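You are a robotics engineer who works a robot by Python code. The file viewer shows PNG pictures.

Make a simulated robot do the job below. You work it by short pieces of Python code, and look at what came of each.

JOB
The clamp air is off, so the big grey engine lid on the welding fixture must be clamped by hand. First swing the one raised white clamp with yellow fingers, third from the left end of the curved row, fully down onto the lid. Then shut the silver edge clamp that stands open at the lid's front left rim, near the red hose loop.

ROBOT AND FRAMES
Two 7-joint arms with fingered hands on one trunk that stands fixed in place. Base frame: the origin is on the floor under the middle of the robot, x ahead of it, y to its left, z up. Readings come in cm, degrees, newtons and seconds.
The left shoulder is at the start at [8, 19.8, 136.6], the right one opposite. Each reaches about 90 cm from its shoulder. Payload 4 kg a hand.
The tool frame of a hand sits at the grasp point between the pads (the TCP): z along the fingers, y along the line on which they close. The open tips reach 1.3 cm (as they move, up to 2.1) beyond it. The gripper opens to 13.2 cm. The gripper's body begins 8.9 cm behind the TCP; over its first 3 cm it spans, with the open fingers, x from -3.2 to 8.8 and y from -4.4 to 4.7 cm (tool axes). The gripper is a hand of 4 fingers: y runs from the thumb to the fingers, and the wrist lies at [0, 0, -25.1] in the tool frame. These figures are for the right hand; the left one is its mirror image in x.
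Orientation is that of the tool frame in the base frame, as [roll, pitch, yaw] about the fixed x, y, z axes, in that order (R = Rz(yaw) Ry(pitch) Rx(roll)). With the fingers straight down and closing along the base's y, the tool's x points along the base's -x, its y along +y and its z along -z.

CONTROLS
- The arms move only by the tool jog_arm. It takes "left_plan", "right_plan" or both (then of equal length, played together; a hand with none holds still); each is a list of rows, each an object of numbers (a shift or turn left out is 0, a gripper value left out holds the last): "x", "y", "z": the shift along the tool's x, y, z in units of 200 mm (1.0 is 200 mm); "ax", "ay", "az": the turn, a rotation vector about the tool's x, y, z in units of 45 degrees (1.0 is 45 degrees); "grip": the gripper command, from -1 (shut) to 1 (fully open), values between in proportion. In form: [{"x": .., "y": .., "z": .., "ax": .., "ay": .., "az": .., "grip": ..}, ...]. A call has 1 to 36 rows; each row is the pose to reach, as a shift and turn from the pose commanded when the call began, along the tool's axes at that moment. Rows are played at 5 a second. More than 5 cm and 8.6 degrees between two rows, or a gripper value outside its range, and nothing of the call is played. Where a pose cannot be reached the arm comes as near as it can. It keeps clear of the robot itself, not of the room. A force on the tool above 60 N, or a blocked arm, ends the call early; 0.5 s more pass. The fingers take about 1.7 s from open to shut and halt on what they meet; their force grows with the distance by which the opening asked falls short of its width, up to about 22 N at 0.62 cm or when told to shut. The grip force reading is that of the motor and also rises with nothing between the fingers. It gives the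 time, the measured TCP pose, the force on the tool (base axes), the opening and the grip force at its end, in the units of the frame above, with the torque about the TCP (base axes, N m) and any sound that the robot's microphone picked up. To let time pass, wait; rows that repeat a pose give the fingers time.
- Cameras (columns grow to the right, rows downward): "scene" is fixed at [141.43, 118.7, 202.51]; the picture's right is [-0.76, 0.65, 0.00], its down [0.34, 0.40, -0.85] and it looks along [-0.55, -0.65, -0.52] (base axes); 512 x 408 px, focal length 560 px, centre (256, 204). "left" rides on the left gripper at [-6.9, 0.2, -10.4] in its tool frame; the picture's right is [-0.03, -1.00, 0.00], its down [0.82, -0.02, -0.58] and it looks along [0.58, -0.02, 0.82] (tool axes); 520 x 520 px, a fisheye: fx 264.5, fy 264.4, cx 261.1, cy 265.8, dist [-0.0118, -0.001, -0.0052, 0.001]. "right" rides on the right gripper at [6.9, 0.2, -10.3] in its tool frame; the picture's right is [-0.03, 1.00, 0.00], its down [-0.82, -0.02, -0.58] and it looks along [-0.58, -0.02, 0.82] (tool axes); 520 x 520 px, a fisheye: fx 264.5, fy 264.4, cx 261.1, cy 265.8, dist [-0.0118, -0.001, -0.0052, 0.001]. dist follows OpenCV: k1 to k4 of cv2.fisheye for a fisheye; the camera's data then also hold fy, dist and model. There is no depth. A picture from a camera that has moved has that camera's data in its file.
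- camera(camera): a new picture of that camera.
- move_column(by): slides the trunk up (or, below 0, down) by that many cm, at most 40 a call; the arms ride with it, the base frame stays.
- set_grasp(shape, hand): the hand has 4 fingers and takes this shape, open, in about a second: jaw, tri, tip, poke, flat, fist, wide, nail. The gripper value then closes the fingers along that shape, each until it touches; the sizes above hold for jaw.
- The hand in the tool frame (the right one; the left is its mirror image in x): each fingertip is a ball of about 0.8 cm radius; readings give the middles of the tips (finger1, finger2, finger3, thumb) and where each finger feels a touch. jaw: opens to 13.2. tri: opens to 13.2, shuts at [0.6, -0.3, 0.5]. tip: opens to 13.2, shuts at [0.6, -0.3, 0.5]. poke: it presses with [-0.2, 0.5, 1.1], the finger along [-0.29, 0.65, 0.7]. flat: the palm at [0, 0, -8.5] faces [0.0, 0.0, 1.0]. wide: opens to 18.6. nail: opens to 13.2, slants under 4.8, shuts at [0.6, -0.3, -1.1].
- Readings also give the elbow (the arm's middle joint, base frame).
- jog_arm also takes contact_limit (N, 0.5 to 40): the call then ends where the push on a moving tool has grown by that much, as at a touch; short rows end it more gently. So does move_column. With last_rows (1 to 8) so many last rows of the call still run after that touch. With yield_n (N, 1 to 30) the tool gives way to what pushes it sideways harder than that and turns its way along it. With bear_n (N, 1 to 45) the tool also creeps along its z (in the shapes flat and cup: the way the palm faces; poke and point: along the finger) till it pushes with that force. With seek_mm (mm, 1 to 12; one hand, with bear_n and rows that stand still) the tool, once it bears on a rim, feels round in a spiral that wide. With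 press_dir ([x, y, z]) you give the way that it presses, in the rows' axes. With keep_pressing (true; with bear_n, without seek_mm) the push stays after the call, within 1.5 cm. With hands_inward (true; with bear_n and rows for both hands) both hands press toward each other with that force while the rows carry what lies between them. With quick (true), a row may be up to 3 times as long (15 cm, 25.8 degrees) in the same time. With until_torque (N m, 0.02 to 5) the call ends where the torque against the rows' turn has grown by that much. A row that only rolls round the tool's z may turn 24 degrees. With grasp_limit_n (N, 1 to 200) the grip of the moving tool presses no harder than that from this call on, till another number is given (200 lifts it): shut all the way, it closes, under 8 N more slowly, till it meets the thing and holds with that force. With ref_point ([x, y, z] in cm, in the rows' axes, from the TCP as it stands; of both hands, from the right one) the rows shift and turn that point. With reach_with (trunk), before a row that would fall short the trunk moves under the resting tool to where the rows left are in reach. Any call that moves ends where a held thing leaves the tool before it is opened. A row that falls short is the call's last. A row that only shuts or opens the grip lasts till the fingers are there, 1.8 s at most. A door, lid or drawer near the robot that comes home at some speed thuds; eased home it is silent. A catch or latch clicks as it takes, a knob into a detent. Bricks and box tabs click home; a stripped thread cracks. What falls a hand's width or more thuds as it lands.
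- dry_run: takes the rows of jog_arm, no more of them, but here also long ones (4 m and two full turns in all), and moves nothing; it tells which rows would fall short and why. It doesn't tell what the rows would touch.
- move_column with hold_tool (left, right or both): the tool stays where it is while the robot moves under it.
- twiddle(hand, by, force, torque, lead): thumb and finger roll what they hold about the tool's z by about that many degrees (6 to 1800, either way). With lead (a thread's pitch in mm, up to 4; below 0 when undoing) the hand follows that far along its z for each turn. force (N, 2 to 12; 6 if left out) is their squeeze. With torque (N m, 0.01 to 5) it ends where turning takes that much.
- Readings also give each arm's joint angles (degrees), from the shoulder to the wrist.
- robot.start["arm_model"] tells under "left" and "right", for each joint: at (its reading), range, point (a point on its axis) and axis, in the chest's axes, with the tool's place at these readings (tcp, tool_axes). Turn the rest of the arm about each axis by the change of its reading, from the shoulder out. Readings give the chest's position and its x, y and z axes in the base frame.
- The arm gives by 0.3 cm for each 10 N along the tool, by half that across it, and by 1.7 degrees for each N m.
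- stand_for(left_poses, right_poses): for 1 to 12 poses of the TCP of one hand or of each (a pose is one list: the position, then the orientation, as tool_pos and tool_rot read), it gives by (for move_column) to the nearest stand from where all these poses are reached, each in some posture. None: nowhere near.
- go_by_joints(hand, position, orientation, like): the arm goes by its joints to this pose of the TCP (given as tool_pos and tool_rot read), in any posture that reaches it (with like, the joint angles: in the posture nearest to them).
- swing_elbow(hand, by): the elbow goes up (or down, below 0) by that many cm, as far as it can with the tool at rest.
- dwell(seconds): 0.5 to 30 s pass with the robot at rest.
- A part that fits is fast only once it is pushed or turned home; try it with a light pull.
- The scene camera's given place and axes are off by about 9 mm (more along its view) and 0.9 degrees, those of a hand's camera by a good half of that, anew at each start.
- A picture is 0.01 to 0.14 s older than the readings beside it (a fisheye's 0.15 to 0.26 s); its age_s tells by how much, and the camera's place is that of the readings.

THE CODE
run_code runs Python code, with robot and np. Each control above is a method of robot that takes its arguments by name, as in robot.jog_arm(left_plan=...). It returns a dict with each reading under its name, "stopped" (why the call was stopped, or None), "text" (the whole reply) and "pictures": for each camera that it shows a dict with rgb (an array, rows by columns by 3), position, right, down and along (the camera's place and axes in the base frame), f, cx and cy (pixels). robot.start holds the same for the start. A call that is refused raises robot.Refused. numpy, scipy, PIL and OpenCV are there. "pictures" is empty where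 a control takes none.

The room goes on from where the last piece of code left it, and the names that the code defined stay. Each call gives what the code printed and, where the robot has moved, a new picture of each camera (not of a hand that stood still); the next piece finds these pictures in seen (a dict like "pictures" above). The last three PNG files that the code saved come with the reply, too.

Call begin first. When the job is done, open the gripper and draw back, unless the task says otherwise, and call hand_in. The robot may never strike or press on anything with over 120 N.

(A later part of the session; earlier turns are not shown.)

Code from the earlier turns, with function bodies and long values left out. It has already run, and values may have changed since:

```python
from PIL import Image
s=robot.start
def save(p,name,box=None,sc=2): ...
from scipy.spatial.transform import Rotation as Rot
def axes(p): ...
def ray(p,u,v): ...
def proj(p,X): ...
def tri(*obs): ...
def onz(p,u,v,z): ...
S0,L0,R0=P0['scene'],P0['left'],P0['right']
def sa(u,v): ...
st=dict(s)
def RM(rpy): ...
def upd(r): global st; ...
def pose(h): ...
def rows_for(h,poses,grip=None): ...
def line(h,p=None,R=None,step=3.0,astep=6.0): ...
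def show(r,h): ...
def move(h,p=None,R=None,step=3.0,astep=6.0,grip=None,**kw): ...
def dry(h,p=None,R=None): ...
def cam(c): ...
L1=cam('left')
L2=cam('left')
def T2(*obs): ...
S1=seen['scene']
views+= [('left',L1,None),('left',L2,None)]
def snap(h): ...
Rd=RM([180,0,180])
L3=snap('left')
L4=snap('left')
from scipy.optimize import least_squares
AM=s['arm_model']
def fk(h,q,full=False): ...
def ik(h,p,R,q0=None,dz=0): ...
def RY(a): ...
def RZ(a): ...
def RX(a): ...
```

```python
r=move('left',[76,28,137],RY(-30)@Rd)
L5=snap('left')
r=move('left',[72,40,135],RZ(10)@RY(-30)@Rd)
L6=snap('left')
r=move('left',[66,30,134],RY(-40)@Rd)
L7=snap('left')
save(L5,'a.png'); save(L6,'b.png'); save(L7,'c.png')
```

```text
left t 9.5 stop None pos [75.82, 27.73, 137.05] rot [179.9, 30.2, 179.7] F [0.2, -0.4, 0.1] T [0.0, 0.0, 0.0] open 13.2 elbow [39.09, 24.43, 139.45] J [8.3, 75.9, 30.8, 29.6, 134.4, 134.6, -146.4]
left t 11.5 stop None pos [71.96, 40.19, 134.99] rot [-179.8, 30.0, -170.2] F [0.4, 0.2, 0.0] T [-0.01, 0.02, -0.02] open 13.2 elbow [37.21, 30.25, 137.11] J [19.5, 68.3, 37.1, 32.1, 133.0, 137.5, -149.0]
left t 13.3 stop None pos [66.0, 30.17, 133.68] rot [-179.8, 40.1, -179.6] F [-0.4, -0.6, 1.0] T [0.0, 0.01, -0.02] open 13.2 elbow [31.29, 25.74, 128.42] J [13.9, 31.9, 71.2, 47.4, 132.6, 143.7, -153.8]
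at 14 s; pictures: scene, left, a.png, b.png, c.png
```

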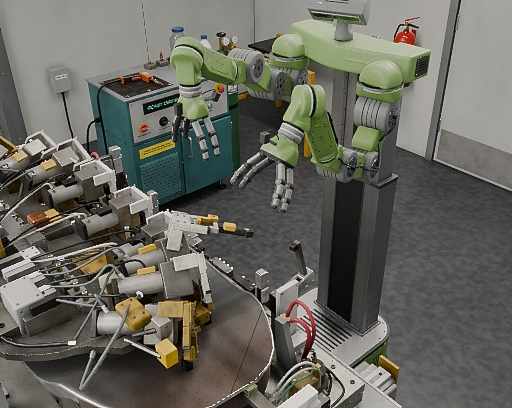

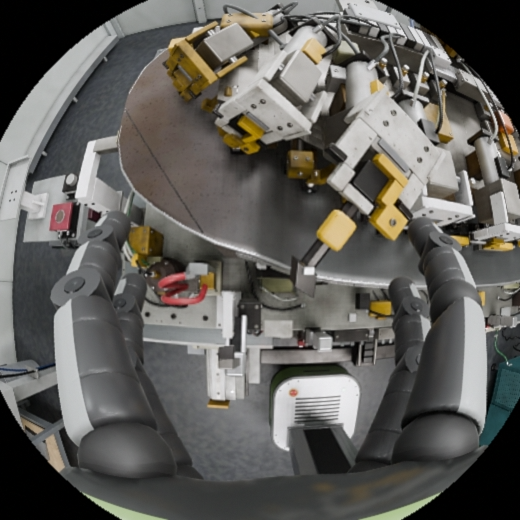

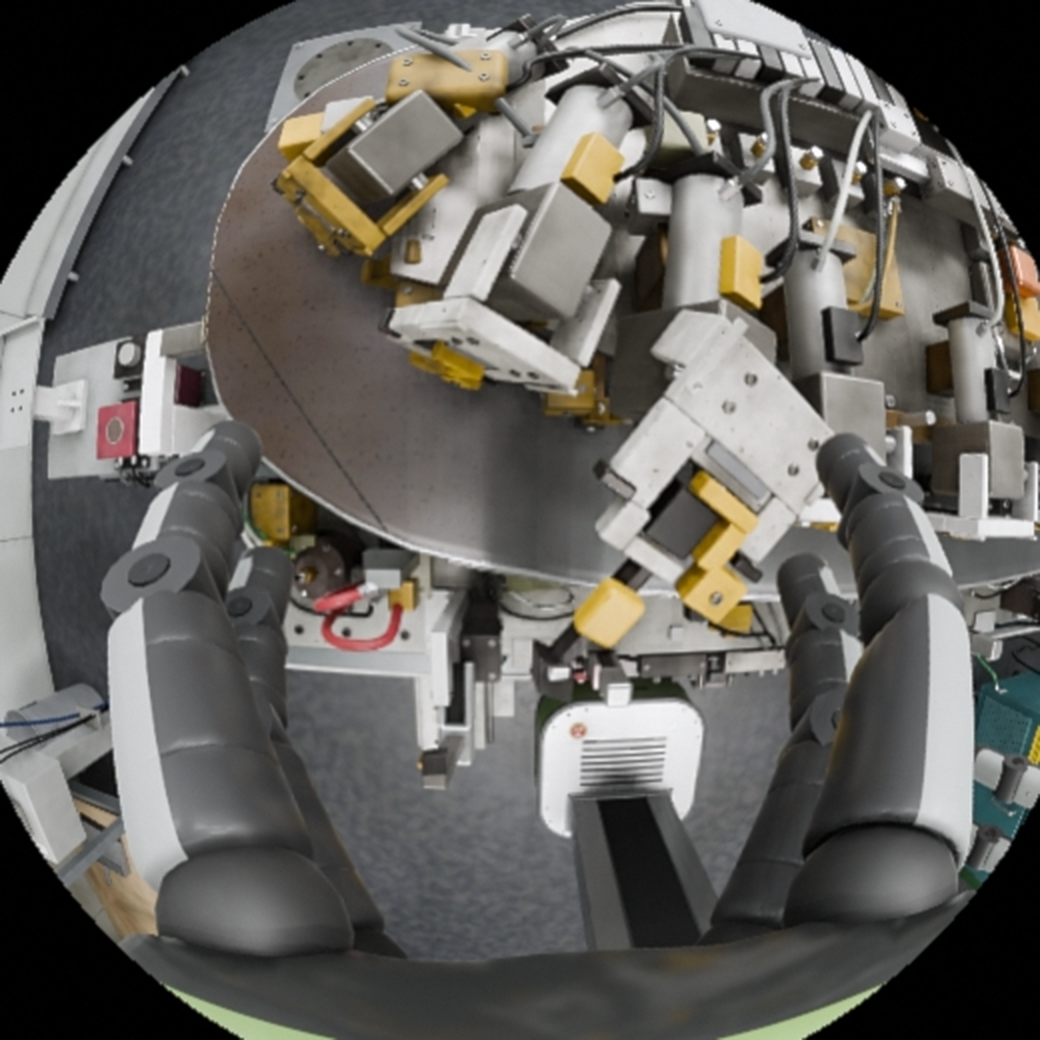

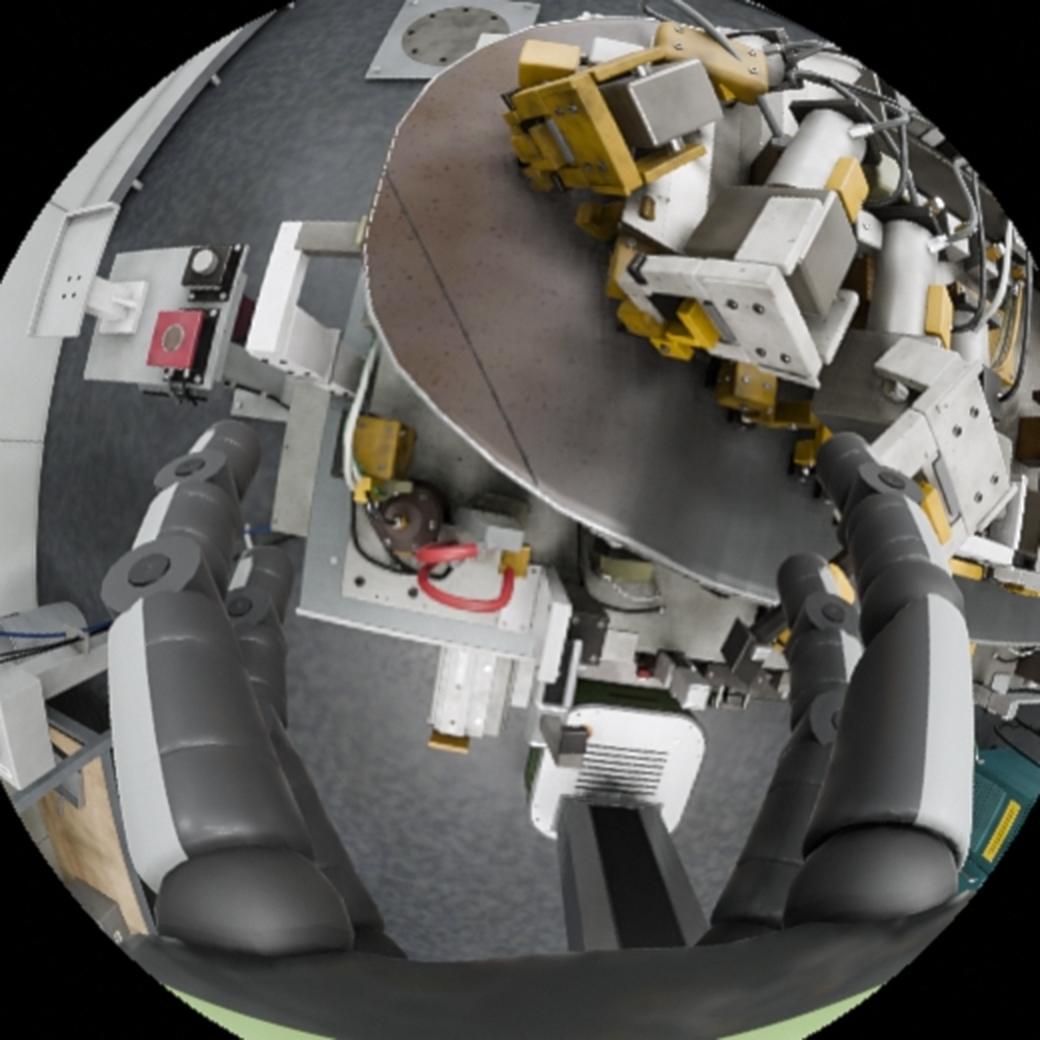

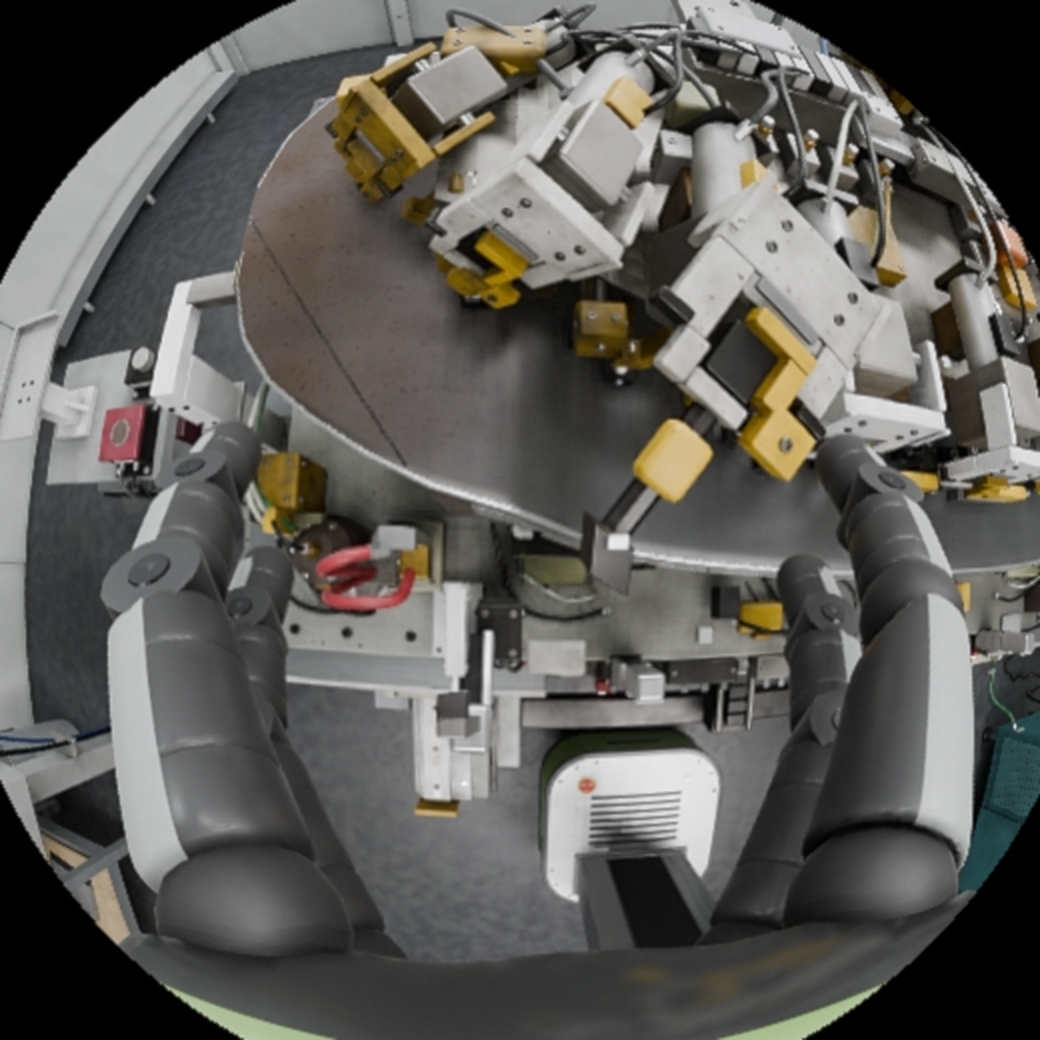

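```python
for p,R in [([66,2,134],RZ(45)@RY(-10)@Rd),([60,4,128],RZ(70)@RY(-10)@Rd),([60,4,128],RZ(70)@Rd),([66,2,133],RZ(50)@Rd)]:
    print(ik('right',np.array(p),R)); dry('right',p,R)
```

```text
(array([-18.7 ,  88.46,  26.3 ,   8.01, 122.56, 150.56,   3.72]), np.float64(0.0012673615913358876))
every row is in reach
right fingertips at the last pose, as now bent (base frame): [[59.3, 5.8, 133.2], [61.9, 8.3, 133.8], [72.3, -2.1, 133.8], [69.8, -4.6, 133.2]]
(array([-21.18,  59.84,  61.81,   2.  , 118.55, 159.26, -24.46]), np.float64(0.00227610041110995))
right hand would fall short: row 2, 3, 4, 5, 6, 7 (row 2: joint 4, 6 at its end (1 is at the shoulder); short by 1.1 cm and 8.0 degrees; another posture of the arm reaches the last pose; with reach_with the robot looks for a place from which the rows are in reach)
right fingertips at the last pose, as now bent (base frame): [[52.3, 4.8, 127.1], [53.5, 8.1, 127.8], [67.4, 3.0, 127.8], [66.2, -0.3, 127.2]]
(array([-24.46,  73.34,  43.35,   2.  , 105.73, 164.  , -29.82]), np.float64(1.063621544832106))
right hand would fall short: row 2, 3, 4, 5, 6, 7, 8, 9 (row 2: joint 4, 6 at its end (1 is at the shoulder); short by 0.6 cm and 4.0 degrees; the last pose is in reach with the trunk moved by 5.0 cm; with reach_with the robot looks for a place from which the rows are in reach)
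right fingertips at the last pose, as now bent (base frame): [[52.2, 4.7, 127.4], [53.5, 8.1, 127.5], [67.4, 3.0, 127.5], [66.1, -0.4, 127.5]]
(array([-20.48, 110.27, -12.05,  18.77, 113.39, 155.62,  -6.14]), np.float64(1.0854290401053546))
right hand would fall short: row 5, 6, 7 (row 5: joint 6 at its end (1 is at the shoulder); short by 0.7 cm and 7.0 degrees; the last pose is in reach with the trunk moved by 5.0 cm; with reach_with the robot looks for a place from which the rows are in reach)
right fingertips at the last pose, as now bent (base frame): [[59.0, 5.2, 132.5], [61.3, 7.9, 132.5], [72.6, -1.6, 132.5], [70.3, -4.3, 132.5]]
at 14 s; pictures: scene
```

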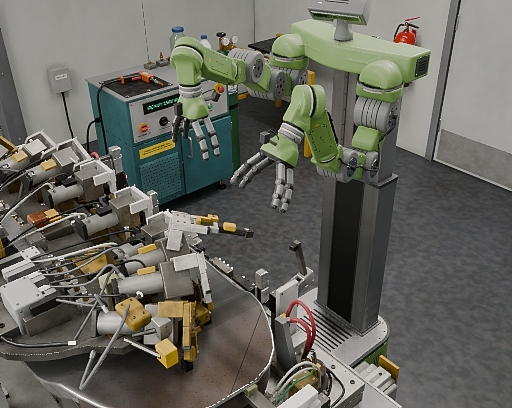

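```python
r=move('right',[66,2,134],RZ(45)@RY(-10)@Rd)
R1=snap('right')
pp,RR=[63,6,126],RZ(55)@RY(-25)@Rd
print(ik('right',np.array(pp),RR)); dry('right',pp,RR)
save(R1,'a.png')
```

```text
right t 16.7 stop None pos [65.72, 1.76, 134.01] rot [179.9, 10.2, -134.9] F [1.2, 0.3, 0.0] T [0.01, 0.0, 0.0] open 13.21 elbow [36.38, -9.86, 144.23] J [-18.7, 84.7, 32.2, 8.3, 118.3, 155.7, -0.6]
(array([-19.05,  46.34,  49.47,  41.43, 129.26, 155.73,  -2.96]), np.float64(0.0011544567764495727))
every row is in reach
right fingertips at the last pose, as now bent (base frame): [[56.2, 9.1, 124.7], [58.1, 11.8, 126.3], [70.2, 3.3, 126.3], [68.3, 0.6, 124.7]]
at 17 s; pictures: scene, right, a.png
```

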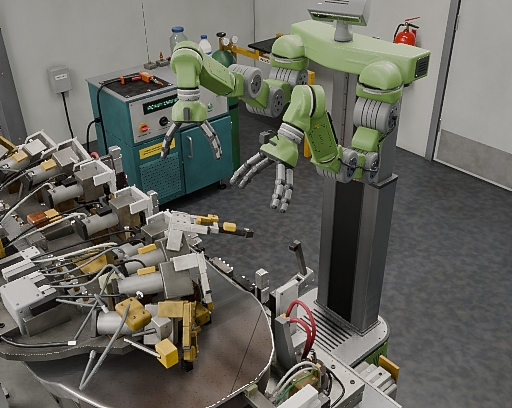

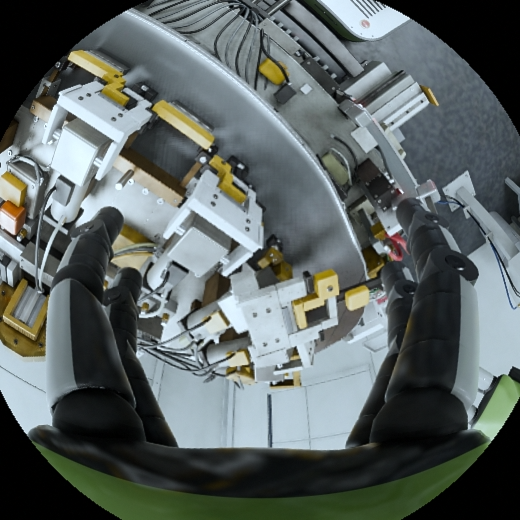

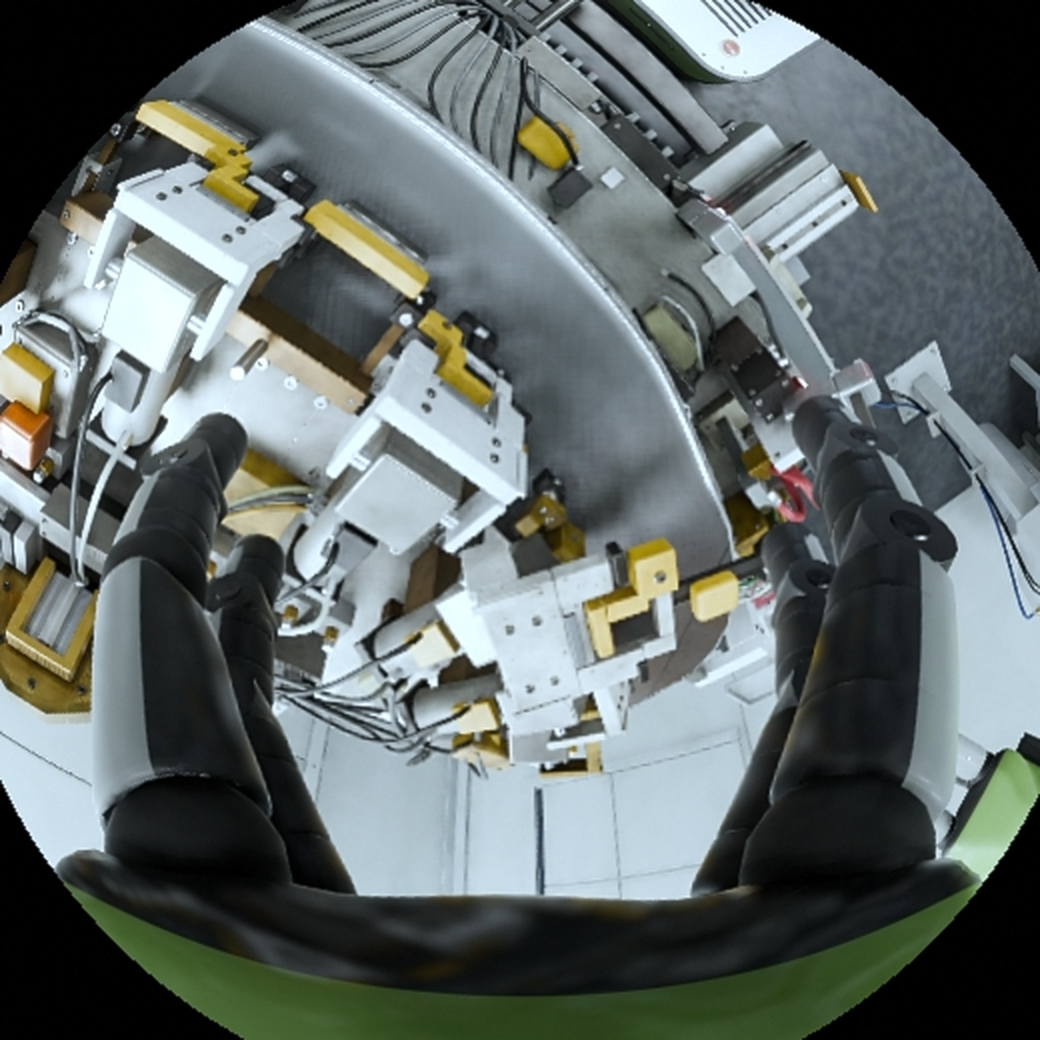

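```python
V=dict(L0=L0,L1=L1,L2=L2,L3=L3,L4=L4,L5=L5,L6=L6,L7=L7,R0=R0,R1=R1,S=S0)
def h2(u,v): return (u/2-0.25,v/2-0.25)
def s8(u,v): return (120+(u+.5)/8-.5,185+(v+.5)/8-.5)
def s6(u,v): return (230+(u+.5)/6-.5,220+(v+.5)/6-.5)
OB={
'A1':dict(L0=h2(852,108),L1=h2(733,133),L2=h2(672,146),L4=h2(861,187),L5=h2(793,470),L6=h2(979,498),L7=h2(838,320),R1=h2(537,621),S=s8(515,246)),
'A2':dict(L1=h2(773,98),L2=h2(701,118),L4=h2(885,167),L5=h2(812,443),L6=h2(994,481),L7=h2(852,297),R1=h2(509,629),S=s8(463,240)),
'A3':dict(L1=h2(586,11),L2=h2(570,67),L4=h2(794,100),L5=h2(729,406),L6=h2(958,431),L7=h2(771,247),R1=h2(554,681),S=s8(518,299)),
'A4':dict(L2=h2(599,37),L4=h2(821,77),L5=h2(750,379),L6=h2(973,416),L7=h2(787,226),R1=h2(530,689),S=s8(465,291)),
'Y':dict(L0=h2(624,397),L1=h2(588,335),L2=h2(573,290),L4=h2(760,309),L5=h2(717,598),L7=h2(785,444),R1=h2(659,577)),
'estop':dict(L1=h2(548,463),L2=h2(548,450),L4=h2(583,453),L5=h2(578,731),L7=h2(587,785),R0=h2(572,33),R1=h2(731,48)),
'B3':dict(L6=h2(731,303),L7=h2(508,212)),'B4':dict(L6=h2(749,309),L7=h2(527,203)),
'B1':dict(L6=h2(762,351),L7=h2(561,257),L4=h2(530,50)),'B2':dict(L6=h2(786,358),L7=h2(579,249),L4=h2(553,48)),
'C1':dict(R0=h2(570,489),R1=h2(432,393)),'C2':dict(R0=h2(567,503),R1=h2(427,407)),'C3':dict(R0=h2(620,489),R1=h2(497,443)),'C4':dict(R0=h2(620,503),R1=h2(494,457)),
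'blk':dict(L0=h2(322,517),L1=h2(367,436),L2=h2(406,372),L4=h2(576,376),L5=h2(561,674),L7=h2(618,541),S=s8(1015,352)),
'hole1':dict(L4=h2(292,358),L5=h2(299,630),L6=h2(359,581),L7=h2(295,629),S=s6(735,971)),
'hole3':dict(L4=h2(405,352),L5=h2(406,632),L7=h2(411,636)),
'redbtn':dict(L4=h2(82,207),L5=h2(115,430),L6=h2(174,338),L7=h2(121,433)),
'post':dict(L1=h2(550,436),L2=h2(549,406),L4=h2(631,413),L5=h2(618,693),L7=h2(650,686),S=s6(188,310)),
}
def corr(p,x):
    A=axes(p); q=dict(p); q['position']=np.array(p['position'])+A@x[:3]
    A2=A@Rot.from_rotvec(np.radians(x[3:6])).as_matrix()
    q['right'],q['down'],q['along']=A2.T; return q
CAL={'L':np.zeros(6),'R':np.zeros(6),'S':np.zeros(6)}
def BA():
    names=list(OB); X0=np.array([tri(*[(V[k],*uv) for k,uv in OB[n].items()])[0] for n in names])
    def f(z):
        c=dict(L=z[:6],R=z[6:12],S=z[12:18]); X=z[18:].reshape(-1,3)
        W={k:corr(V[k],c[k[0]]) for k in V}; res=[]
        for n,x in zip(names,X):
            for k,uv in OB[n].items(): res.append((proj(W[k],x)-uv)/0.7)
        return np.r_[np.concatenate(res),z[:12]/0.35,z[12:18]/0.6]
    o=least_squares(f,np.r_[np.zeros(18),X0.ravel()],loss='soft_l1')
    z=o.x; CAL.update(L=z[:6],R=z[6:12],S=z[12:18]); PT=dict(zip(names,z[18:].reshape(-1,3)))
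    for n in names:
        print(n,PT[n],{k:round(float(np.linalg.norm(proj(C(k),PT[n])-uv)),1) for k,uv in OB[n].items()})
    print(CAL); return PT
def C(k): return corr(V[k],CAL[k[0]])
PT=BA()
```

```text
A1 [ 77.71  14.97 124.76] {'L0': 0.1, 'L1': 2.2, 'L2': 1.9, 'L4': 1.0, 'L5': 0.8, 'L6': 0.7, 'L7': 0.7, 'R1': 0.5, 'S': 0.1}
A2 [ 79.06  13.97 125.13] {'L1': 1.8, 'L2': 1.3, 'L4': 0.5, 'L5': 1.3, 'L6': 1.1, 'L7': 0.4, 'R1': 0.4, 'S': 0.2}
A3 [ 80.39  19.19 126.1 ] {'L1': 2.8, 'L2': 2.1, 'L4': 0.5, 'L5': 0.7, 'L6': 0.8, 'L7': 0.5, 'R1': 0.7, 'S': 0.2}
A4 [ 81.64  18.26 126.54] {'L2': 1.5, 'L4': 1.2, 'L5': 0.8, 'L6': 1.3, 'L7': 0.2, 'R1': 0.7, 'S': 0.4}
Y [ 70.99  18.54 123.49] {'L0': 1.0, 'L1': 3.7, 'L2': 2.0, 'L4': 1.0, 'L5': 0.3, 'L7': 0.6, 'R1': 0.4}
estop [14.4  12.84 26.03] {'L1': 0.5, 'L2': 0.4, 'L4': 0.3, 'L5': 0.6, 'L7': 0.5, 'R0': 0.3, 'R1': 0.6}
B3 [ 84.42  31.92 121.52] {'L6': 0.2, 'L7': 0.2}
B4 [ 84.22  30.95 122.19] {'L6': 1.9, 'L7': 2.6}
B1 [ 82.92  28.89 119.31] {'L6': 1.0, 'L7': 0.6, 'L4': 0.6}
B2 [ 82.6   27.94 120.65] {'L6': 0.1, 'L7': 0.2, 'L4': 0.1}
C1 [ 74.86   3.69 115.14] {'R0': 0.2, 'R1': 0.2}
C2 [ 74.17   3.29 118.  ] {'R0': 0.2, 'R1': 0.1}
C3 [ 70.66   5.62 122.71] {'R0': 1.6, 'R1': 0.9}
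C4 [ 70.54   5.38 124.14] {'R0': 1.2, 'R1': 0.8}
blk [ 66.49  26.38 121.48] {'L0': 0.9, 'L1': 3.2, 'L2': 1.8, 'L4': 0.7, 'L5': 1.0, 'L7': 0.1, 'S': 0.1}
hole1 [57.36 57.87 84.54] {'L4': 0.1, 'L5': 0.5, 'L6': 0.9, 'L7': 0.6, 'S': 0.1}
hole3 [57.35 43.03 84.01] {'L4': 0.8, 'L5': 0.7, 'L7': 0.0}
redbtn [ 87.83 104.91  70.06] {'L4': 0.8, 'L5': 0.2, 'L6': 0.3, 'L7': 0.8}
post [54.17 17.57 95.43] {'L1': 1.7, 'L2': 0.4, 'L4': 0.2, 'L5': 0.4, 'L7': 0.2, 'S': 0.6}
{'L': array([-0.63, -0.27,  0.86, -0.22, -0.17,  0.27]), 'R': array([ 0.44,  0.16,  0.36, -0.02, -0.2 ,  0.34]), 'S': array([ 0.  , -0.18, -0.17, -0.41, -0.12,  0.64])}
at 17 s; pictures: none, as the robot has not moved
```

```python
for n in OB:
    for k in ('L1','L2'): OB[n].pop(k,None)
for n in ('B4','C3','C4'): OB.pop(n)
PT=BA()
def zoom(k,box,sc,name,pts=None,grid=10):
    from PIL import ImageDraw
    p=V[k] if isinstance(k,str) else k
    im=Image.fromarray(p['rgb']).crop(box); im=im.resize((int(im.width*sc),int(im.height*sc)),Image.BICUBIC)
    d=ImageDraw.Draw(im)
    for u in range(int(np.ceil(box[0]/grid))*grid,box[2],grid):
        x=(u-box[0]+.5)*sc; d.line([x,0,x,6],fill=(0,255,255)); d.text((x-8,7),str(u),fill=(0,255,255))
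    for v in range(int(np.ceil(box[1]/grid))*grid,box[3],grid):
        y=(v-box[1]+.5)*sc; d.line([0,y,6,y],fill=(0,255,255)); d.text((8,y-5),str(v),fill=(0,255,255))
    if pts is not None:
        c=C(k) if isinstance(k,str) else k
        for n,X in pts.items():
            uv=np.atleast_2d(proj(c,np.array(X,float))); xy=(uv-box[:2]+.5)*sc
            if len(xy)>1: d.line([tuple(a) for a in xy],fill=(255,0,255),width=1)
            else: d.ellipse([xy[0,0]-3,xy[0,1]-3,xy[0,0]+3,xy[0,1]+3],outline=(255,0,0))
            d.text((xy[0,0]+4,xy[0,1]),n,fill=(255,0,0))
    im.save(name); return im
zoom('L5',(280,120,450,350),5,'a.png'); zoom('L6',(370,120,520,350),5,'b.png'); zoom('R1',(200,220,390,400),6,'c.png')
```

```text
A1 [ 77.75  14.8  124.74] {'L0': 0.2, 'L4': 0.6, 'L5': 0.7, 'L6': 0.5, 'L7': 0.7, 'R1': 0.3, 'S': 0.2}
A2 [ 79.1   13.83 125.09] {'L4': 0.3, 'L5': 0.9, 'L6': 0.8, 'L7': 0.2, 'R1': 0.2, 'S': 0.1}
A3 [ 80.44  19.04 126.12] {'L4': 0.3, 'L5': 0.3, 'L6': 0.7, 'L7': 0.8, 'R1': 0.3, 'S': 0.2}
A4 [ 81.71  18.09 126.51] {'L4': 0.4, 'L5': 0.5, 'L6': 1.1, 'L7': 0.5, 'R1': 0.6, 'S': 0.3}
Y [ 71.08  18.35 123.48] {'L0': 0.3, 'L4': 0.7, 'L5': 0.2, 'L7': 0.4, 'R1': 0.5}
estop [14.22 12.81 26.26] {'L4': 0.2, 'L5': 0.6, 'L7': 0.5, 'R0': 0.2, 'R1': 0.3}
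B3 [ 84.52  31.71 121.41] {'L6': 0.2, 'L7': 0.2}
B1 [ 82.97  28.68 119.24] {'L6': 1.4, 'L7': 0.5, 'L4': 0.7}
B2 [ 82.66  27.72 120.56] {'L6': 0.3, 'L7': 0.1, 'L4': 0.4}
C1 [ 74.95   3.57 114.99] {'R0': 0.2, 'R1': 0.2}
C2 [ 74.25   3.15 117.88] {'R0': 0.4, 'R1': 0.3}
blk [ 66.57  26.17 121.45] {'L0': 0.3, 'L4': 0.4, 'L5': 1.3, 'L7': 0.3, 'S': 0.2}
hole1 [57.33 57.7  84.66] {'L4': 0.2, 'L5': 0.6, 'L6': 0.9, 'L7': 0.6, 'S': 0.1}
hole3 [57.31 42.88 84.09] {'L4': 0.7, 'L5': 0.6, 'L7': 0.1}
redbtn [ 87.78 104.81  70.04] {'L4': 0.6, 'L5': 0.1, 'L6': 0.3, 'L7': 0.7}
post [54.27 17.57 95.87] {'L4': 0.3, 'L5': 0.1, 'L7': 0.2, 'S': 0.1}
{'L': array([-0.37, -0.41,  0.88, -0.41, -0.28,  0.29]), 'R': array([0.15, 0.12, 0.38, 0.02, 0.02, 0.36]), 'S': array([-0.07, -0.03, -0.08, -0.32, -0.16,  0.51])}
at 17 s; pictures: a.png, b.png, c.png
```

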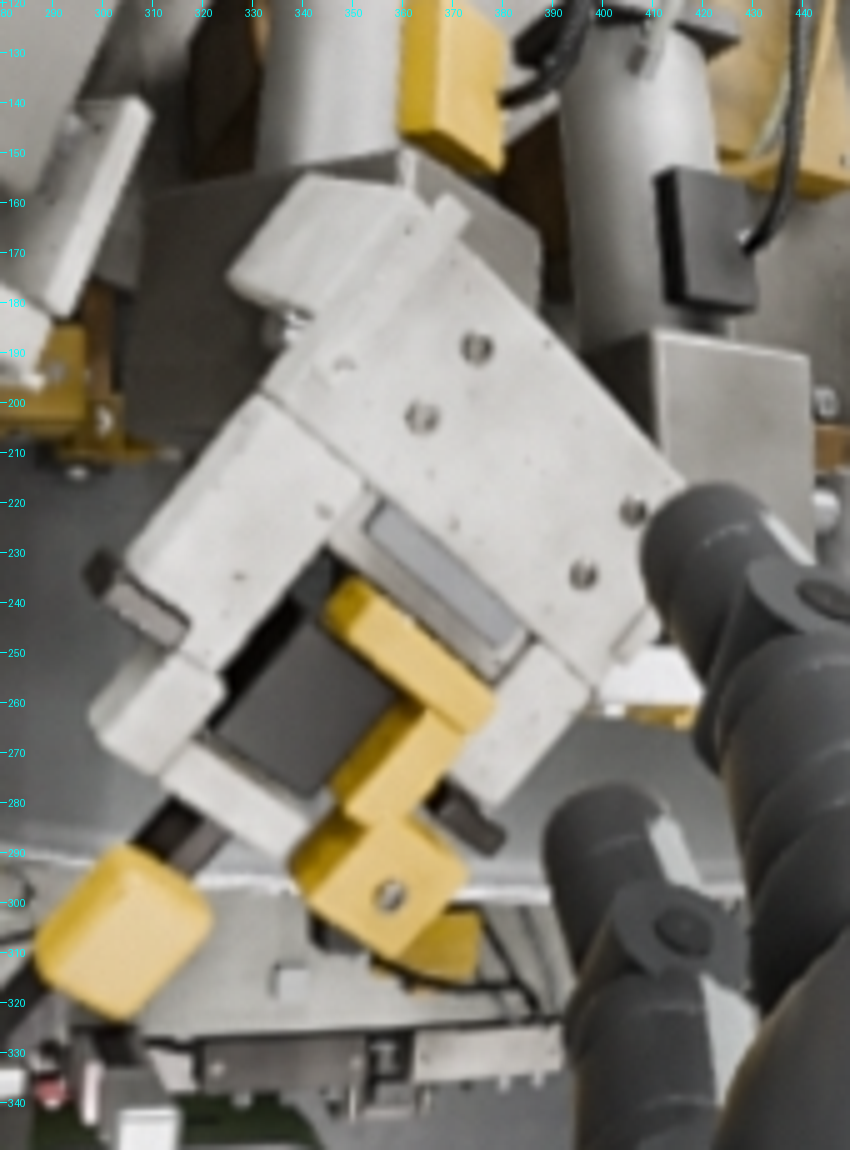

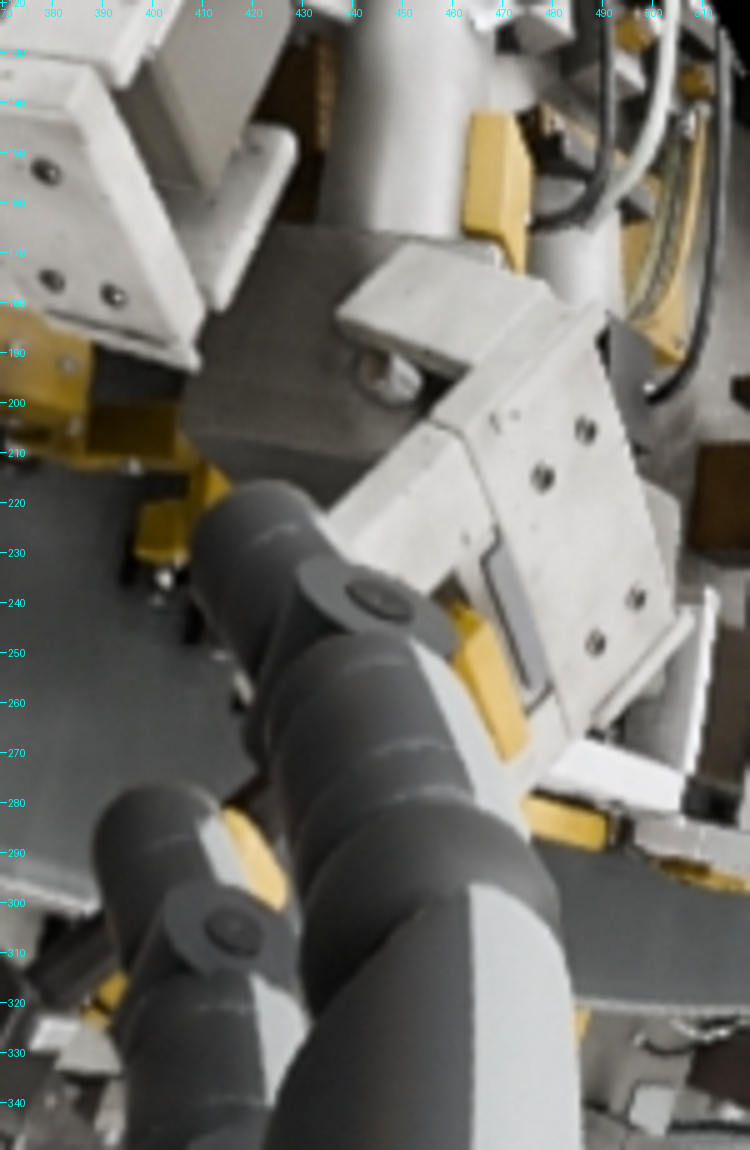

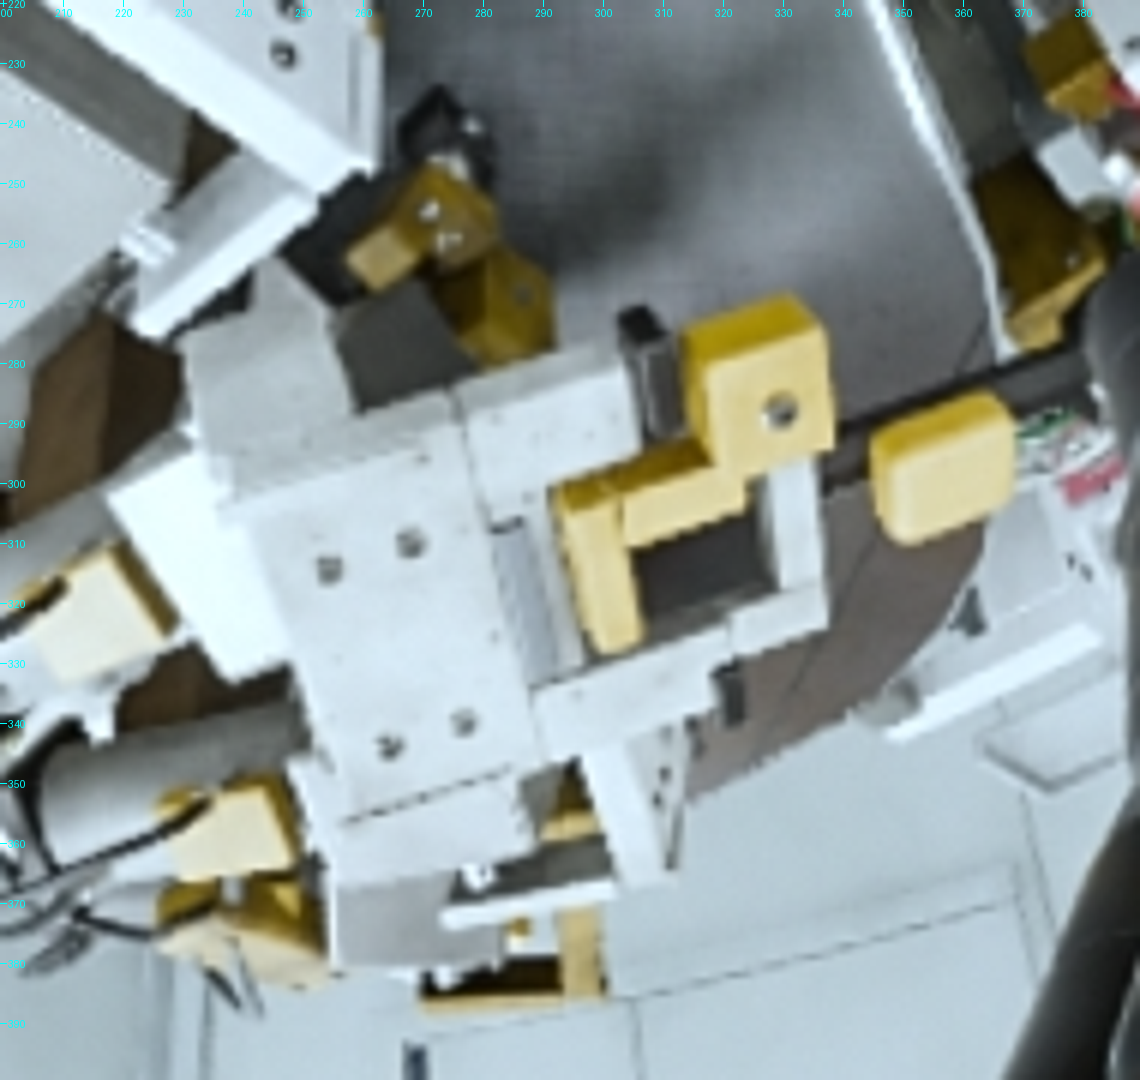

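```python
def TT(**o): 
    X,e=tri(*[(C(k),*uv) for k,uv in o.items()]); return X,e
print('shaft',TT(L6=(447,195),L5=(337,185),S=s8(490,478)))
print('arm corner low front',TT(L6=(437,183),L5=(325,175),S=s8(470,528)))
print('arm corner low back',TT(L6=(450,168),L5=(341,154.5),S=s8(375,512)))
print('plate seam left',TT(L6=(461,207),L5=(332.5,198),S=s8(565,345),R1=(290,345)))
print('leg end left',TT(L5=(305,231),L7=h2(662,289),L4=h2(640,136)))
print('white corner',TT(L5=(297.5,262),L7=h2(654,365),L4=h2(627,211),L0=h2(295,245)))
print('yellow finger ctr',TT(L5=(304,308),L7=h2(677,461),L4=h2(638,311),R1=(358,299)))
print('edge tip',TT(L5=h2(434,772),L7=h2(453,712),L4=h2(437,492),L6=h2(571,742),L3=h2(320,482),S=s6(390,140)))
hA=(PT['A3']+PT['A4']-PT['A1']-PT['A2']); hA/=np.linalg.norm(hA)
rA=(PT['A1']+PT['A3']-PT['A2']-PT['A4']); rA-=hA*(rA@hA); rA/=np.linalg.norm(rA)
nA=np.cross(hA,rA); print(hA,rA,nA)
zoom('L7',(190,270,290,400),8,'a.png'); zoom('L4',(180,130,280,270),8,'b.png'); zoom('L6',(240,260,340,400),8,'c.png')
```

```text
shaft (array([ 82.93,  20.25, 121.24]), array([0.14, 0.06, 0.19]))
arm corner low front (array([ 84.27,  21.29, 120.42]), array([0.05, 0.05, 0.02]))
arm corner low back (array([ 86.62,  19.67, 121.22]), array([0.1 , 0.08, 0.03]))
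plate seam left (array([ 80.65,  21.91, 125.89]), array([0.16, 0.17, 0.04, 0.06]))
leg end left (array([ 77.76,  24.49, 124.8 ]), array([0.13, 0.01, 0.13]))
white corner (array([ 74.57,  24.79, 123.45]), array([0.22, 0.13, 0.12, 0.22]))
yellow finger ctr (array([ 70.11,  23.83, 122.9 ]), array([0.09, 0.12, 0.16, 0.11]))
edge tip (array([ 57.09,  34.23, 116.53]), array([0.22, 0.12, 0.15, 0.5 , 0.14, 0.24]))
[0.51 0.82 0.27] [-0.79  0.57 -0.23] [-0.34 -0.1   0.94]
at 17 s; pictures: a.png, b.png, c.png
```

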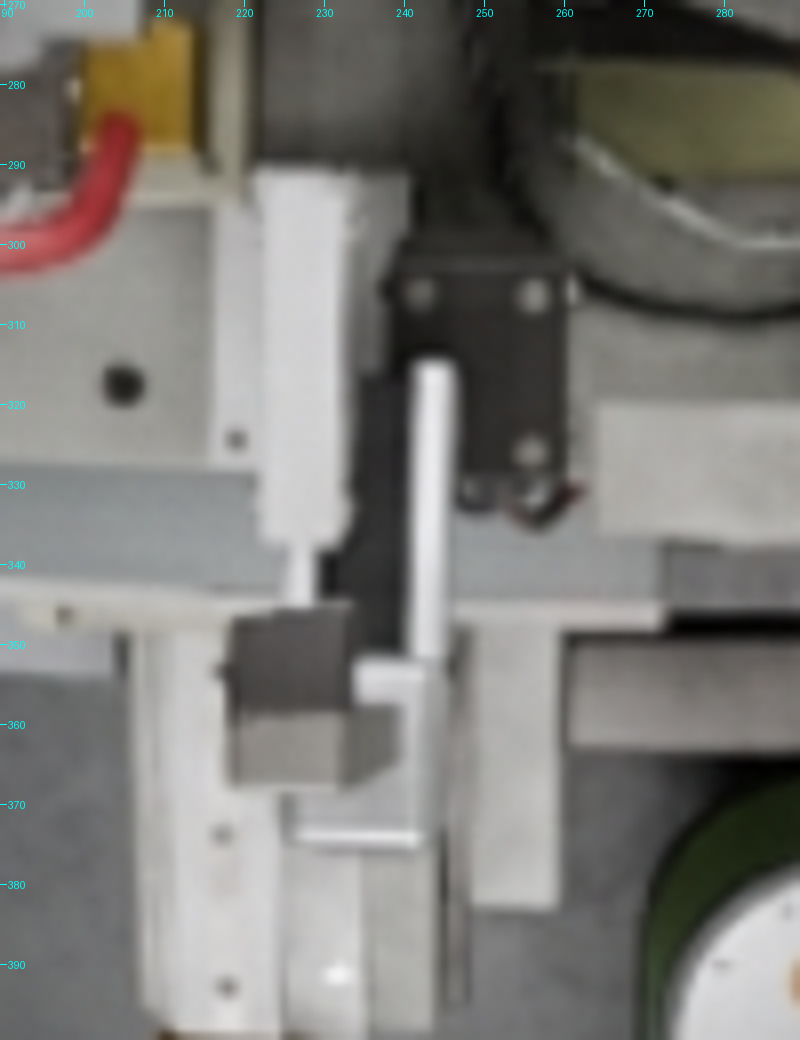

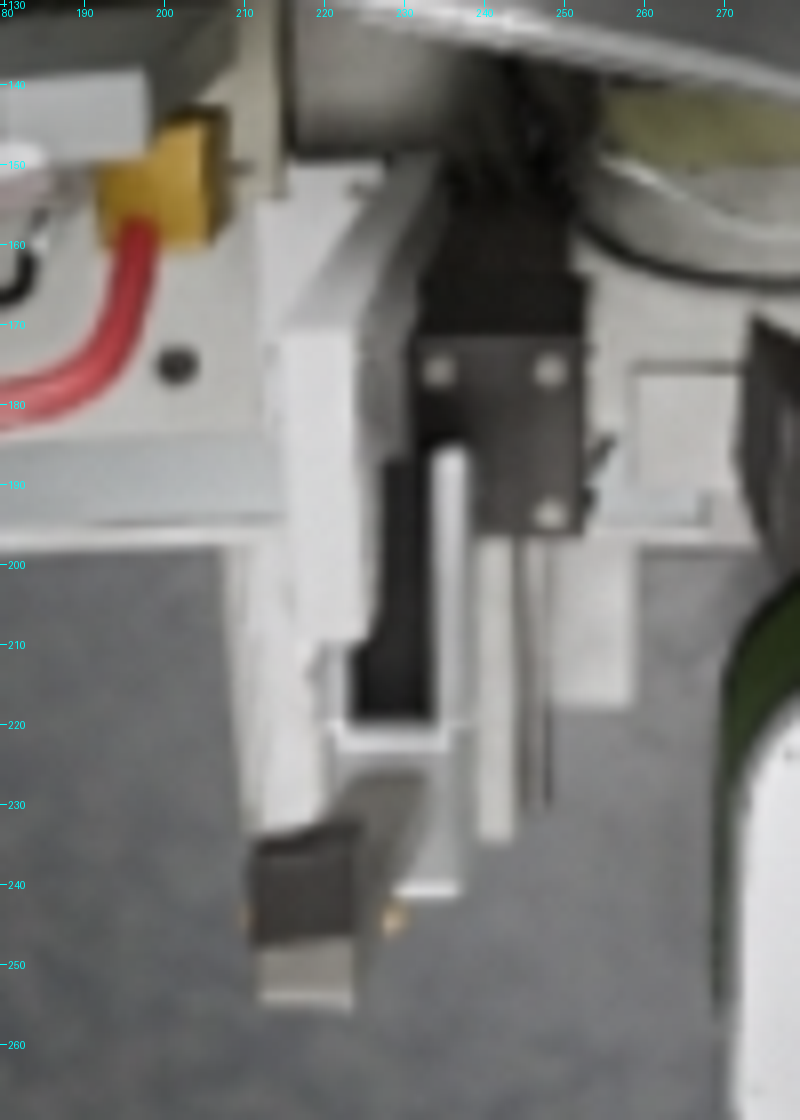

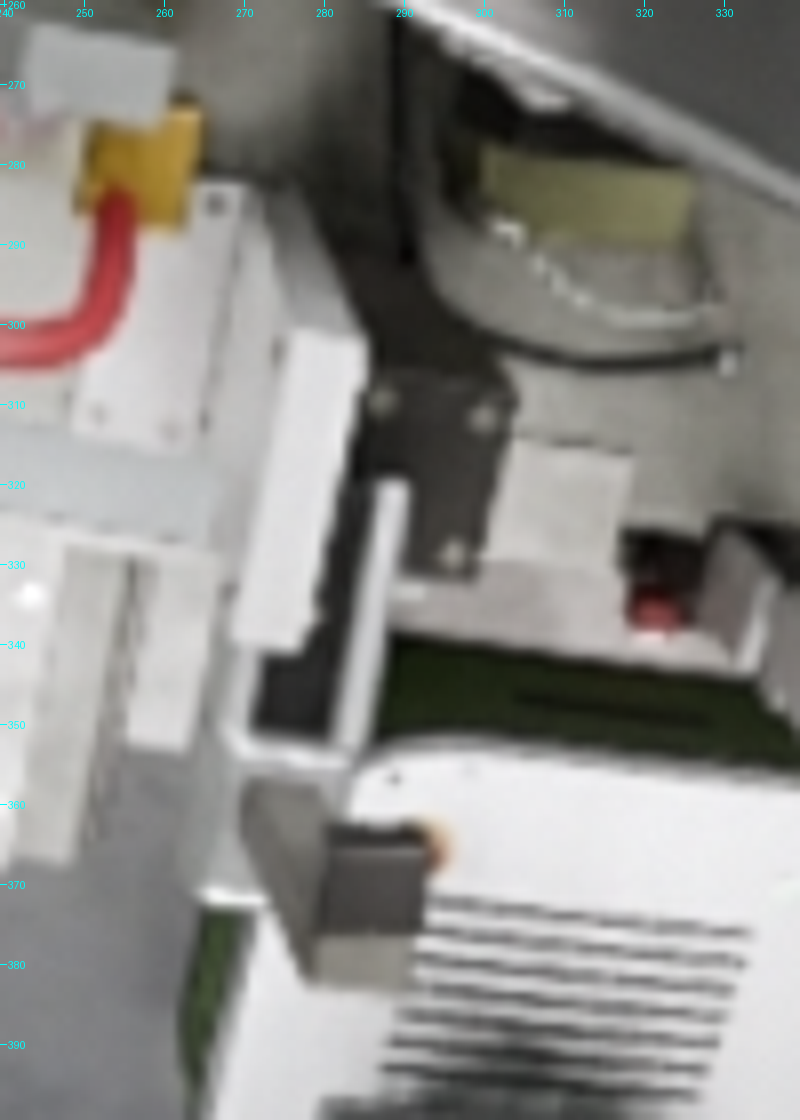

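```python
E={}
def add(n,**o): X,e=TT(**o); E[n]=X; print(n,X,e)
add('pad fl',L7=(218,346),L4=(211,235),L6=(280.5,365.5))
add('pad fr',L7=(233,345),L4=(224,233.5),L6=(292,365.5))
add('seam l',L7=(218,358),L4=(211,247.5),L6=(280,376))
add('seam r',L7=(233,358),L4=(224,247),L6=(292,376.5))
add('back l',L7=(218,368),L4=(212,255),L6=(278.5,383))
add('back r',L7=(233,368),L4=(223.5,255),L6=(291,383.5))
add('blk back r',L7=(242,374),L4=(237,241),R0=(380+410/7,60+200/7))
add('blk back l',L7=(226,374),L6=(264,371),S=s6(500,308))
add('blk front r',L7=(243,352.5),L4=(236,222),L6=(284,354))
add('blk front l',L4=(221,222),L6=(268,352),S=s6(445,355))
add('side end',L7=(243.5,315),L4=(235.5,186),L6=(288,320),R0=(380+398/7,60+552/7))
add('br fl',L7=(222,291),L4=(215,170),L6=(276,300))
add('br fr',L7=(233,291),L4=(224,170),L6=(285,301))
add('br bl',L7=(222,337),L4=(217,210),L6=(268,340))
add('dark scr',L7=(256,306.5),L4=(248,176),L6=(300,311.5))
add('rim seam',L7=h2(405,465),L4=h2(377,234),L6=h2(534,486),L5=h2(389,531),S=s6(197,530))
add('rim seam2',L7=h2(250,215),L6=h2(388,176),L5=h2(215,270))
add('hose top',L7=h2(365,603),L4=h2(355,363),L6=h2(465,605),S=s6(405,490))
add('grey post',L7=h2(394,538),L4=h2(377,289),L6=h2(504,538),S=s6(310,600))
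add('ybl',L7=h2(602,318),L4=h2(590,82),L6=h2(747,385))
add('ybl foot',L7=h2(622,372),L5=h2(590,427),L6=h2(745,421))
H=np.array([82.93,20.25,121.24])
def rotA(X,a): return H+Rot.from_rotvec(hA*np.radians(-a)).apply(np.array(X)-H)
for a in range(0,91,10): print(a,rotA(PT['blk'],a),rotA(PT['Y'],a),rotA([70.11,23.83,122.9],a),Rot.from_rotvec(hA*np.radians(-a)).apply(nA))
for n,X in list(PT.items())[:5]+[('blk',PT['blk']),('yf',[70.11,23.83,122.9]),('wc',[74.57,24.79,123.45]),('leg',[77.76,24.49,124.8]),('seam',[80.65,21.91,125.89])]:
    d=np.array(X)-H; print(n,np.array([d@rA,d@hA,d@nA]))
```

```text
pad fl [ 57.97  35.18 115.68] [0.08 0.11 0.19]
pad fr [ 58.    33.53 115.21] [0.14 0.09 0.22]
seam l [ 56.81  35.07 116.7 ] [0.08 0.01 0.09]
seam r [ 56.79  33.43 116.41] [0.11 0.06 0.09]
back l [ 55.65  35.05 116.67] [0.04 0.03 0.03]
back r [ 55.79  33.43 116.75] [0.08 0.08 0.06]
blk back r [ 49.85  32.97 102.05] [0.22 0.51 0.41]
blk back l [ 50.9   35.66 105.03] [0.18 0.2  0.08]
blk front r [ 54.42  32.92 104.2 ] [0.06 0.06 0.04]
blk front l [ 54.35  35.67 104.18] [0.08 0.12 0.05]
side end [ 60.15  33.13 101.92] [0.17 0.08 0.1  0.15]
br fl [ 64.    36.21 104.65] [0.18 0.2  0.14]
br fr [ 64.03  34.67 104.6 ] [0.22 0.19 0.18]
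br bl [ 56.8   36.19 104.45] [0.11 0.09 0.11]
dark scr [ 61.55  31.01 100.06] [0.05 0.04 0.03]
rim seam [ 72.79  39.3  106.95] [0.09 0.12 0.34 0.32 0.19]
rim seam2 [ 95.56  55.35 110.41] [0.34 0.39 0.31]
hose top [ 62.61  42.46 105.49] [0.25 0.27 0.8  0.7 ]
grey post [ 67.8   41.12 101.34] [0.08 0.08 0.09 0.05]
ybl [ 83.83  24.93 109.45] [0.36 0.12 0.33]
ybl foot [ 81.73  22.53 104.28] [0.28 0.27 0.29]
0 [ 66.57  26.17 121.45] [ 71.08  18.35 123.48] [ 70.11  23.83 122.9 ] [-0.34 -0.1   0.94]
10 [ 67.04  26.83 118.59] [ 70.8   19.04 121.9 ] [ 70.21  24.48 120.73] [-0.47  0.    0.88]
20 [ 67.94  27.19 115.78] [ 70.78  19.6  120.25] [ 70.65  24.93 118.54] [-0.59  0.1   0.8 ]
30 [ 69.24  27.26 113.1 ] [ 71.02  20.   118.57] [ 71.42  25.15 116.41] [-0.69  0.2   0.7 ]
40 [ 70.9   27.04 110.65] [ 71.51  20.24 116.91] [ 72.48  25.15 114.4 ] [-0.77  0.29  0.57]
50 [ 72.88  26.52 108.49] [ 72.25  20.31 115.32] [ 73.82  24.92 112.58] [-0.82  0.37  0.43]
60 [ 75.11  25.72 106.69] [ 73.2   20.2  113.86] [ 75.38  24.47 110.99] [-0.85  0.44  0.27]
70 [ 77.53  24.68 105.3 ] [ 74.34  19.91 112.57] [ 77.12  23.82 109.69] [-0.86  0.5   0.11]
80 [ 80.05  23.42 104.37] [ 75.63  19.47 111.48] [ 79.    22.98 108.71] [-0.84  0.54 -0.06]
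90 [ 82.62  21.97 103.93] [ 77.04  18.87 110.63] [ 80.94  21.98 108.09] [-0.79  0.57 -0.23]
A1 [ 0.21 -6.15  5.56]
A2 [-1.49 -6.16  5.53]
A3 [ 0.18 -0.94  5.53]
A4 [-1.45 -0.97  5.56]
Y [ 7.8  -6.98  6.3 ]
blk [16.26 -3.42  5.16]
yf [11.8  -3.14  5.55]
wc [8.69 0.06 4.46]
leg [5.69 1.8  4.67]
seam [1.69 1.45 4.96]
at 17 s; pictures: none, as the robot has not moved
```

```python
YF=H+11.5*rA-3.14*hA+5.6*nA
def nrm(a): return Rot.from_rotvec(hA*np.radians(-a)).apply(nA)
def Rpush(a):
    t=np.clip(a/65,-0.3,1.15); return RZ(-5-8*t)@RY(-(35+23*t))@Rd
def push_pose(a,gap=0.0):
    R=Rpush(a); c=rotA(YF,a)+nrm(a)*(0.8+gap)
    return c-R@np.array([1.8,0,0.5]),R
EC=np.array([57,34.3,116.5])
def segd(P,A,B):
    t=np.clip((P-A)@(B-A)/((B-A)@(B-A)),0,1); return np.linalg.norm(P-A-t*(B-A))
q=None
for a in [0,15,30,45,55,65,75]:
    p,R=push_pose(a); q,e=ik('left',p,R,q); _,_,pts=fk('left',q,True)
    up=p+R@np.array([-1.8,0,0.5])-H; ra=Rot.from_rotvec(hA*np.radians(-a)).apply(rA)
    print(a,p,q,round(e,2),'elb',pts[3],pts[4],'wr',pts[5],'dEC',round(min(segd(EC,pts[4],pts[5]),segd(EC,pts[5],p)),1),'upper pair r,h,n',np.array([up@ra,up@hA,up@nrm(a)]),'cam',p+R@np.array([-6.9,.2,-10.4]))
```

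```text
0 [ 71.24  23.47 125.21] [   5.66   34.59   57.28   46.35  138.99  130.39 -144.56] 0.0 elb [ 33.98  22.45 125.44] [ 43.13  23.36 130.33] wr [ 56.88  24.74 145.8 ] dEC 19.8 upper pair r,h,n [ 8.56 -1.3   7.36] cam [ 70.95  23.7  137.69]
15 [ 71.18  24.48 122.04] [   7.91   25.64   55.76   56.38  147.63  121.78 -141.9 ] 0.0 elb [ 32.09  23.23 121.03] [ 41.23  24.5  125.84] wr [ 55.04  26.43 141.21] dEC 17.2 upper pair r,h,n [ 8.39 -1.39  6.9 ] cam [ 69.75  24.85 134.43]
30 [ 71.88  25.03 118.84] [   9.67   19.64   52.01   63.25  157.14  110.62 -138.75] 0.0 elb [ 30.31  23.68 117.43] [ 39.63  25.27 121.78] wr [ 54.12  27.75 136.43] dEC 14.7 upper pair r,h,n [ 8.3  -1.49  6.4 ] cam [ 69.33  25.62 131.05]
45 [ 73.27  25.07 115.85] [  10.75   24.47   29.7    80.25  164.    103.51 -137.48] 0.0 elb [ 30.19  24.1  112.92] [ 39.52  25.87 117.18] wr [ 54.08  28.65 131.7 ] dEC 12.3 upper pair r,h,n [ 8.29 -1.59  5.88] cam [ 69.64  25.95 127.77]
55 [ 74.53  24.82 114.08] [   9.72   43.04  -11.88  104.12  164.    101.3  -136.2 ] 1.23 elb [ 30.81  23.79 110.33] [ 40.11  25.38 114.74] wr [ 54.5   27.85 129.48] dEC 11.6 upper pair r,h,n [ 8.34 -1.66  5.53] cam [ 70.22  25.93 125.74]
65 [ 76.02  24.36 112.54] [   7.59   41.95  -12.13  102.61  164.     94.53 -132.76] 3.1 elb [ 30.42  22.87 109.85] [ 39.98  24.14 113.78] wr [ 55.15  26.17 127.78] dEC 11.8 upper pair r,h,n [ 8.43 -1.72  5.18] cam [ 71.04  25.72 123.9 ]
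75 [ 77.69  23.69 111.29] [   5.33   41.21  -12.12  100.19  164.     87.08 -128.64] 4.79 elb [ 30.2   21.94 109.56] [ 40.    22.86 112.96] wr [ 55.98  24.36 126.1 ] dEC 12.5 upper pair r,h,n [ 8.56 -1.79  4.83] cam [ 72.08  25.32 122.32]
at 17 s; pictures: none, as the robot has not moved
```

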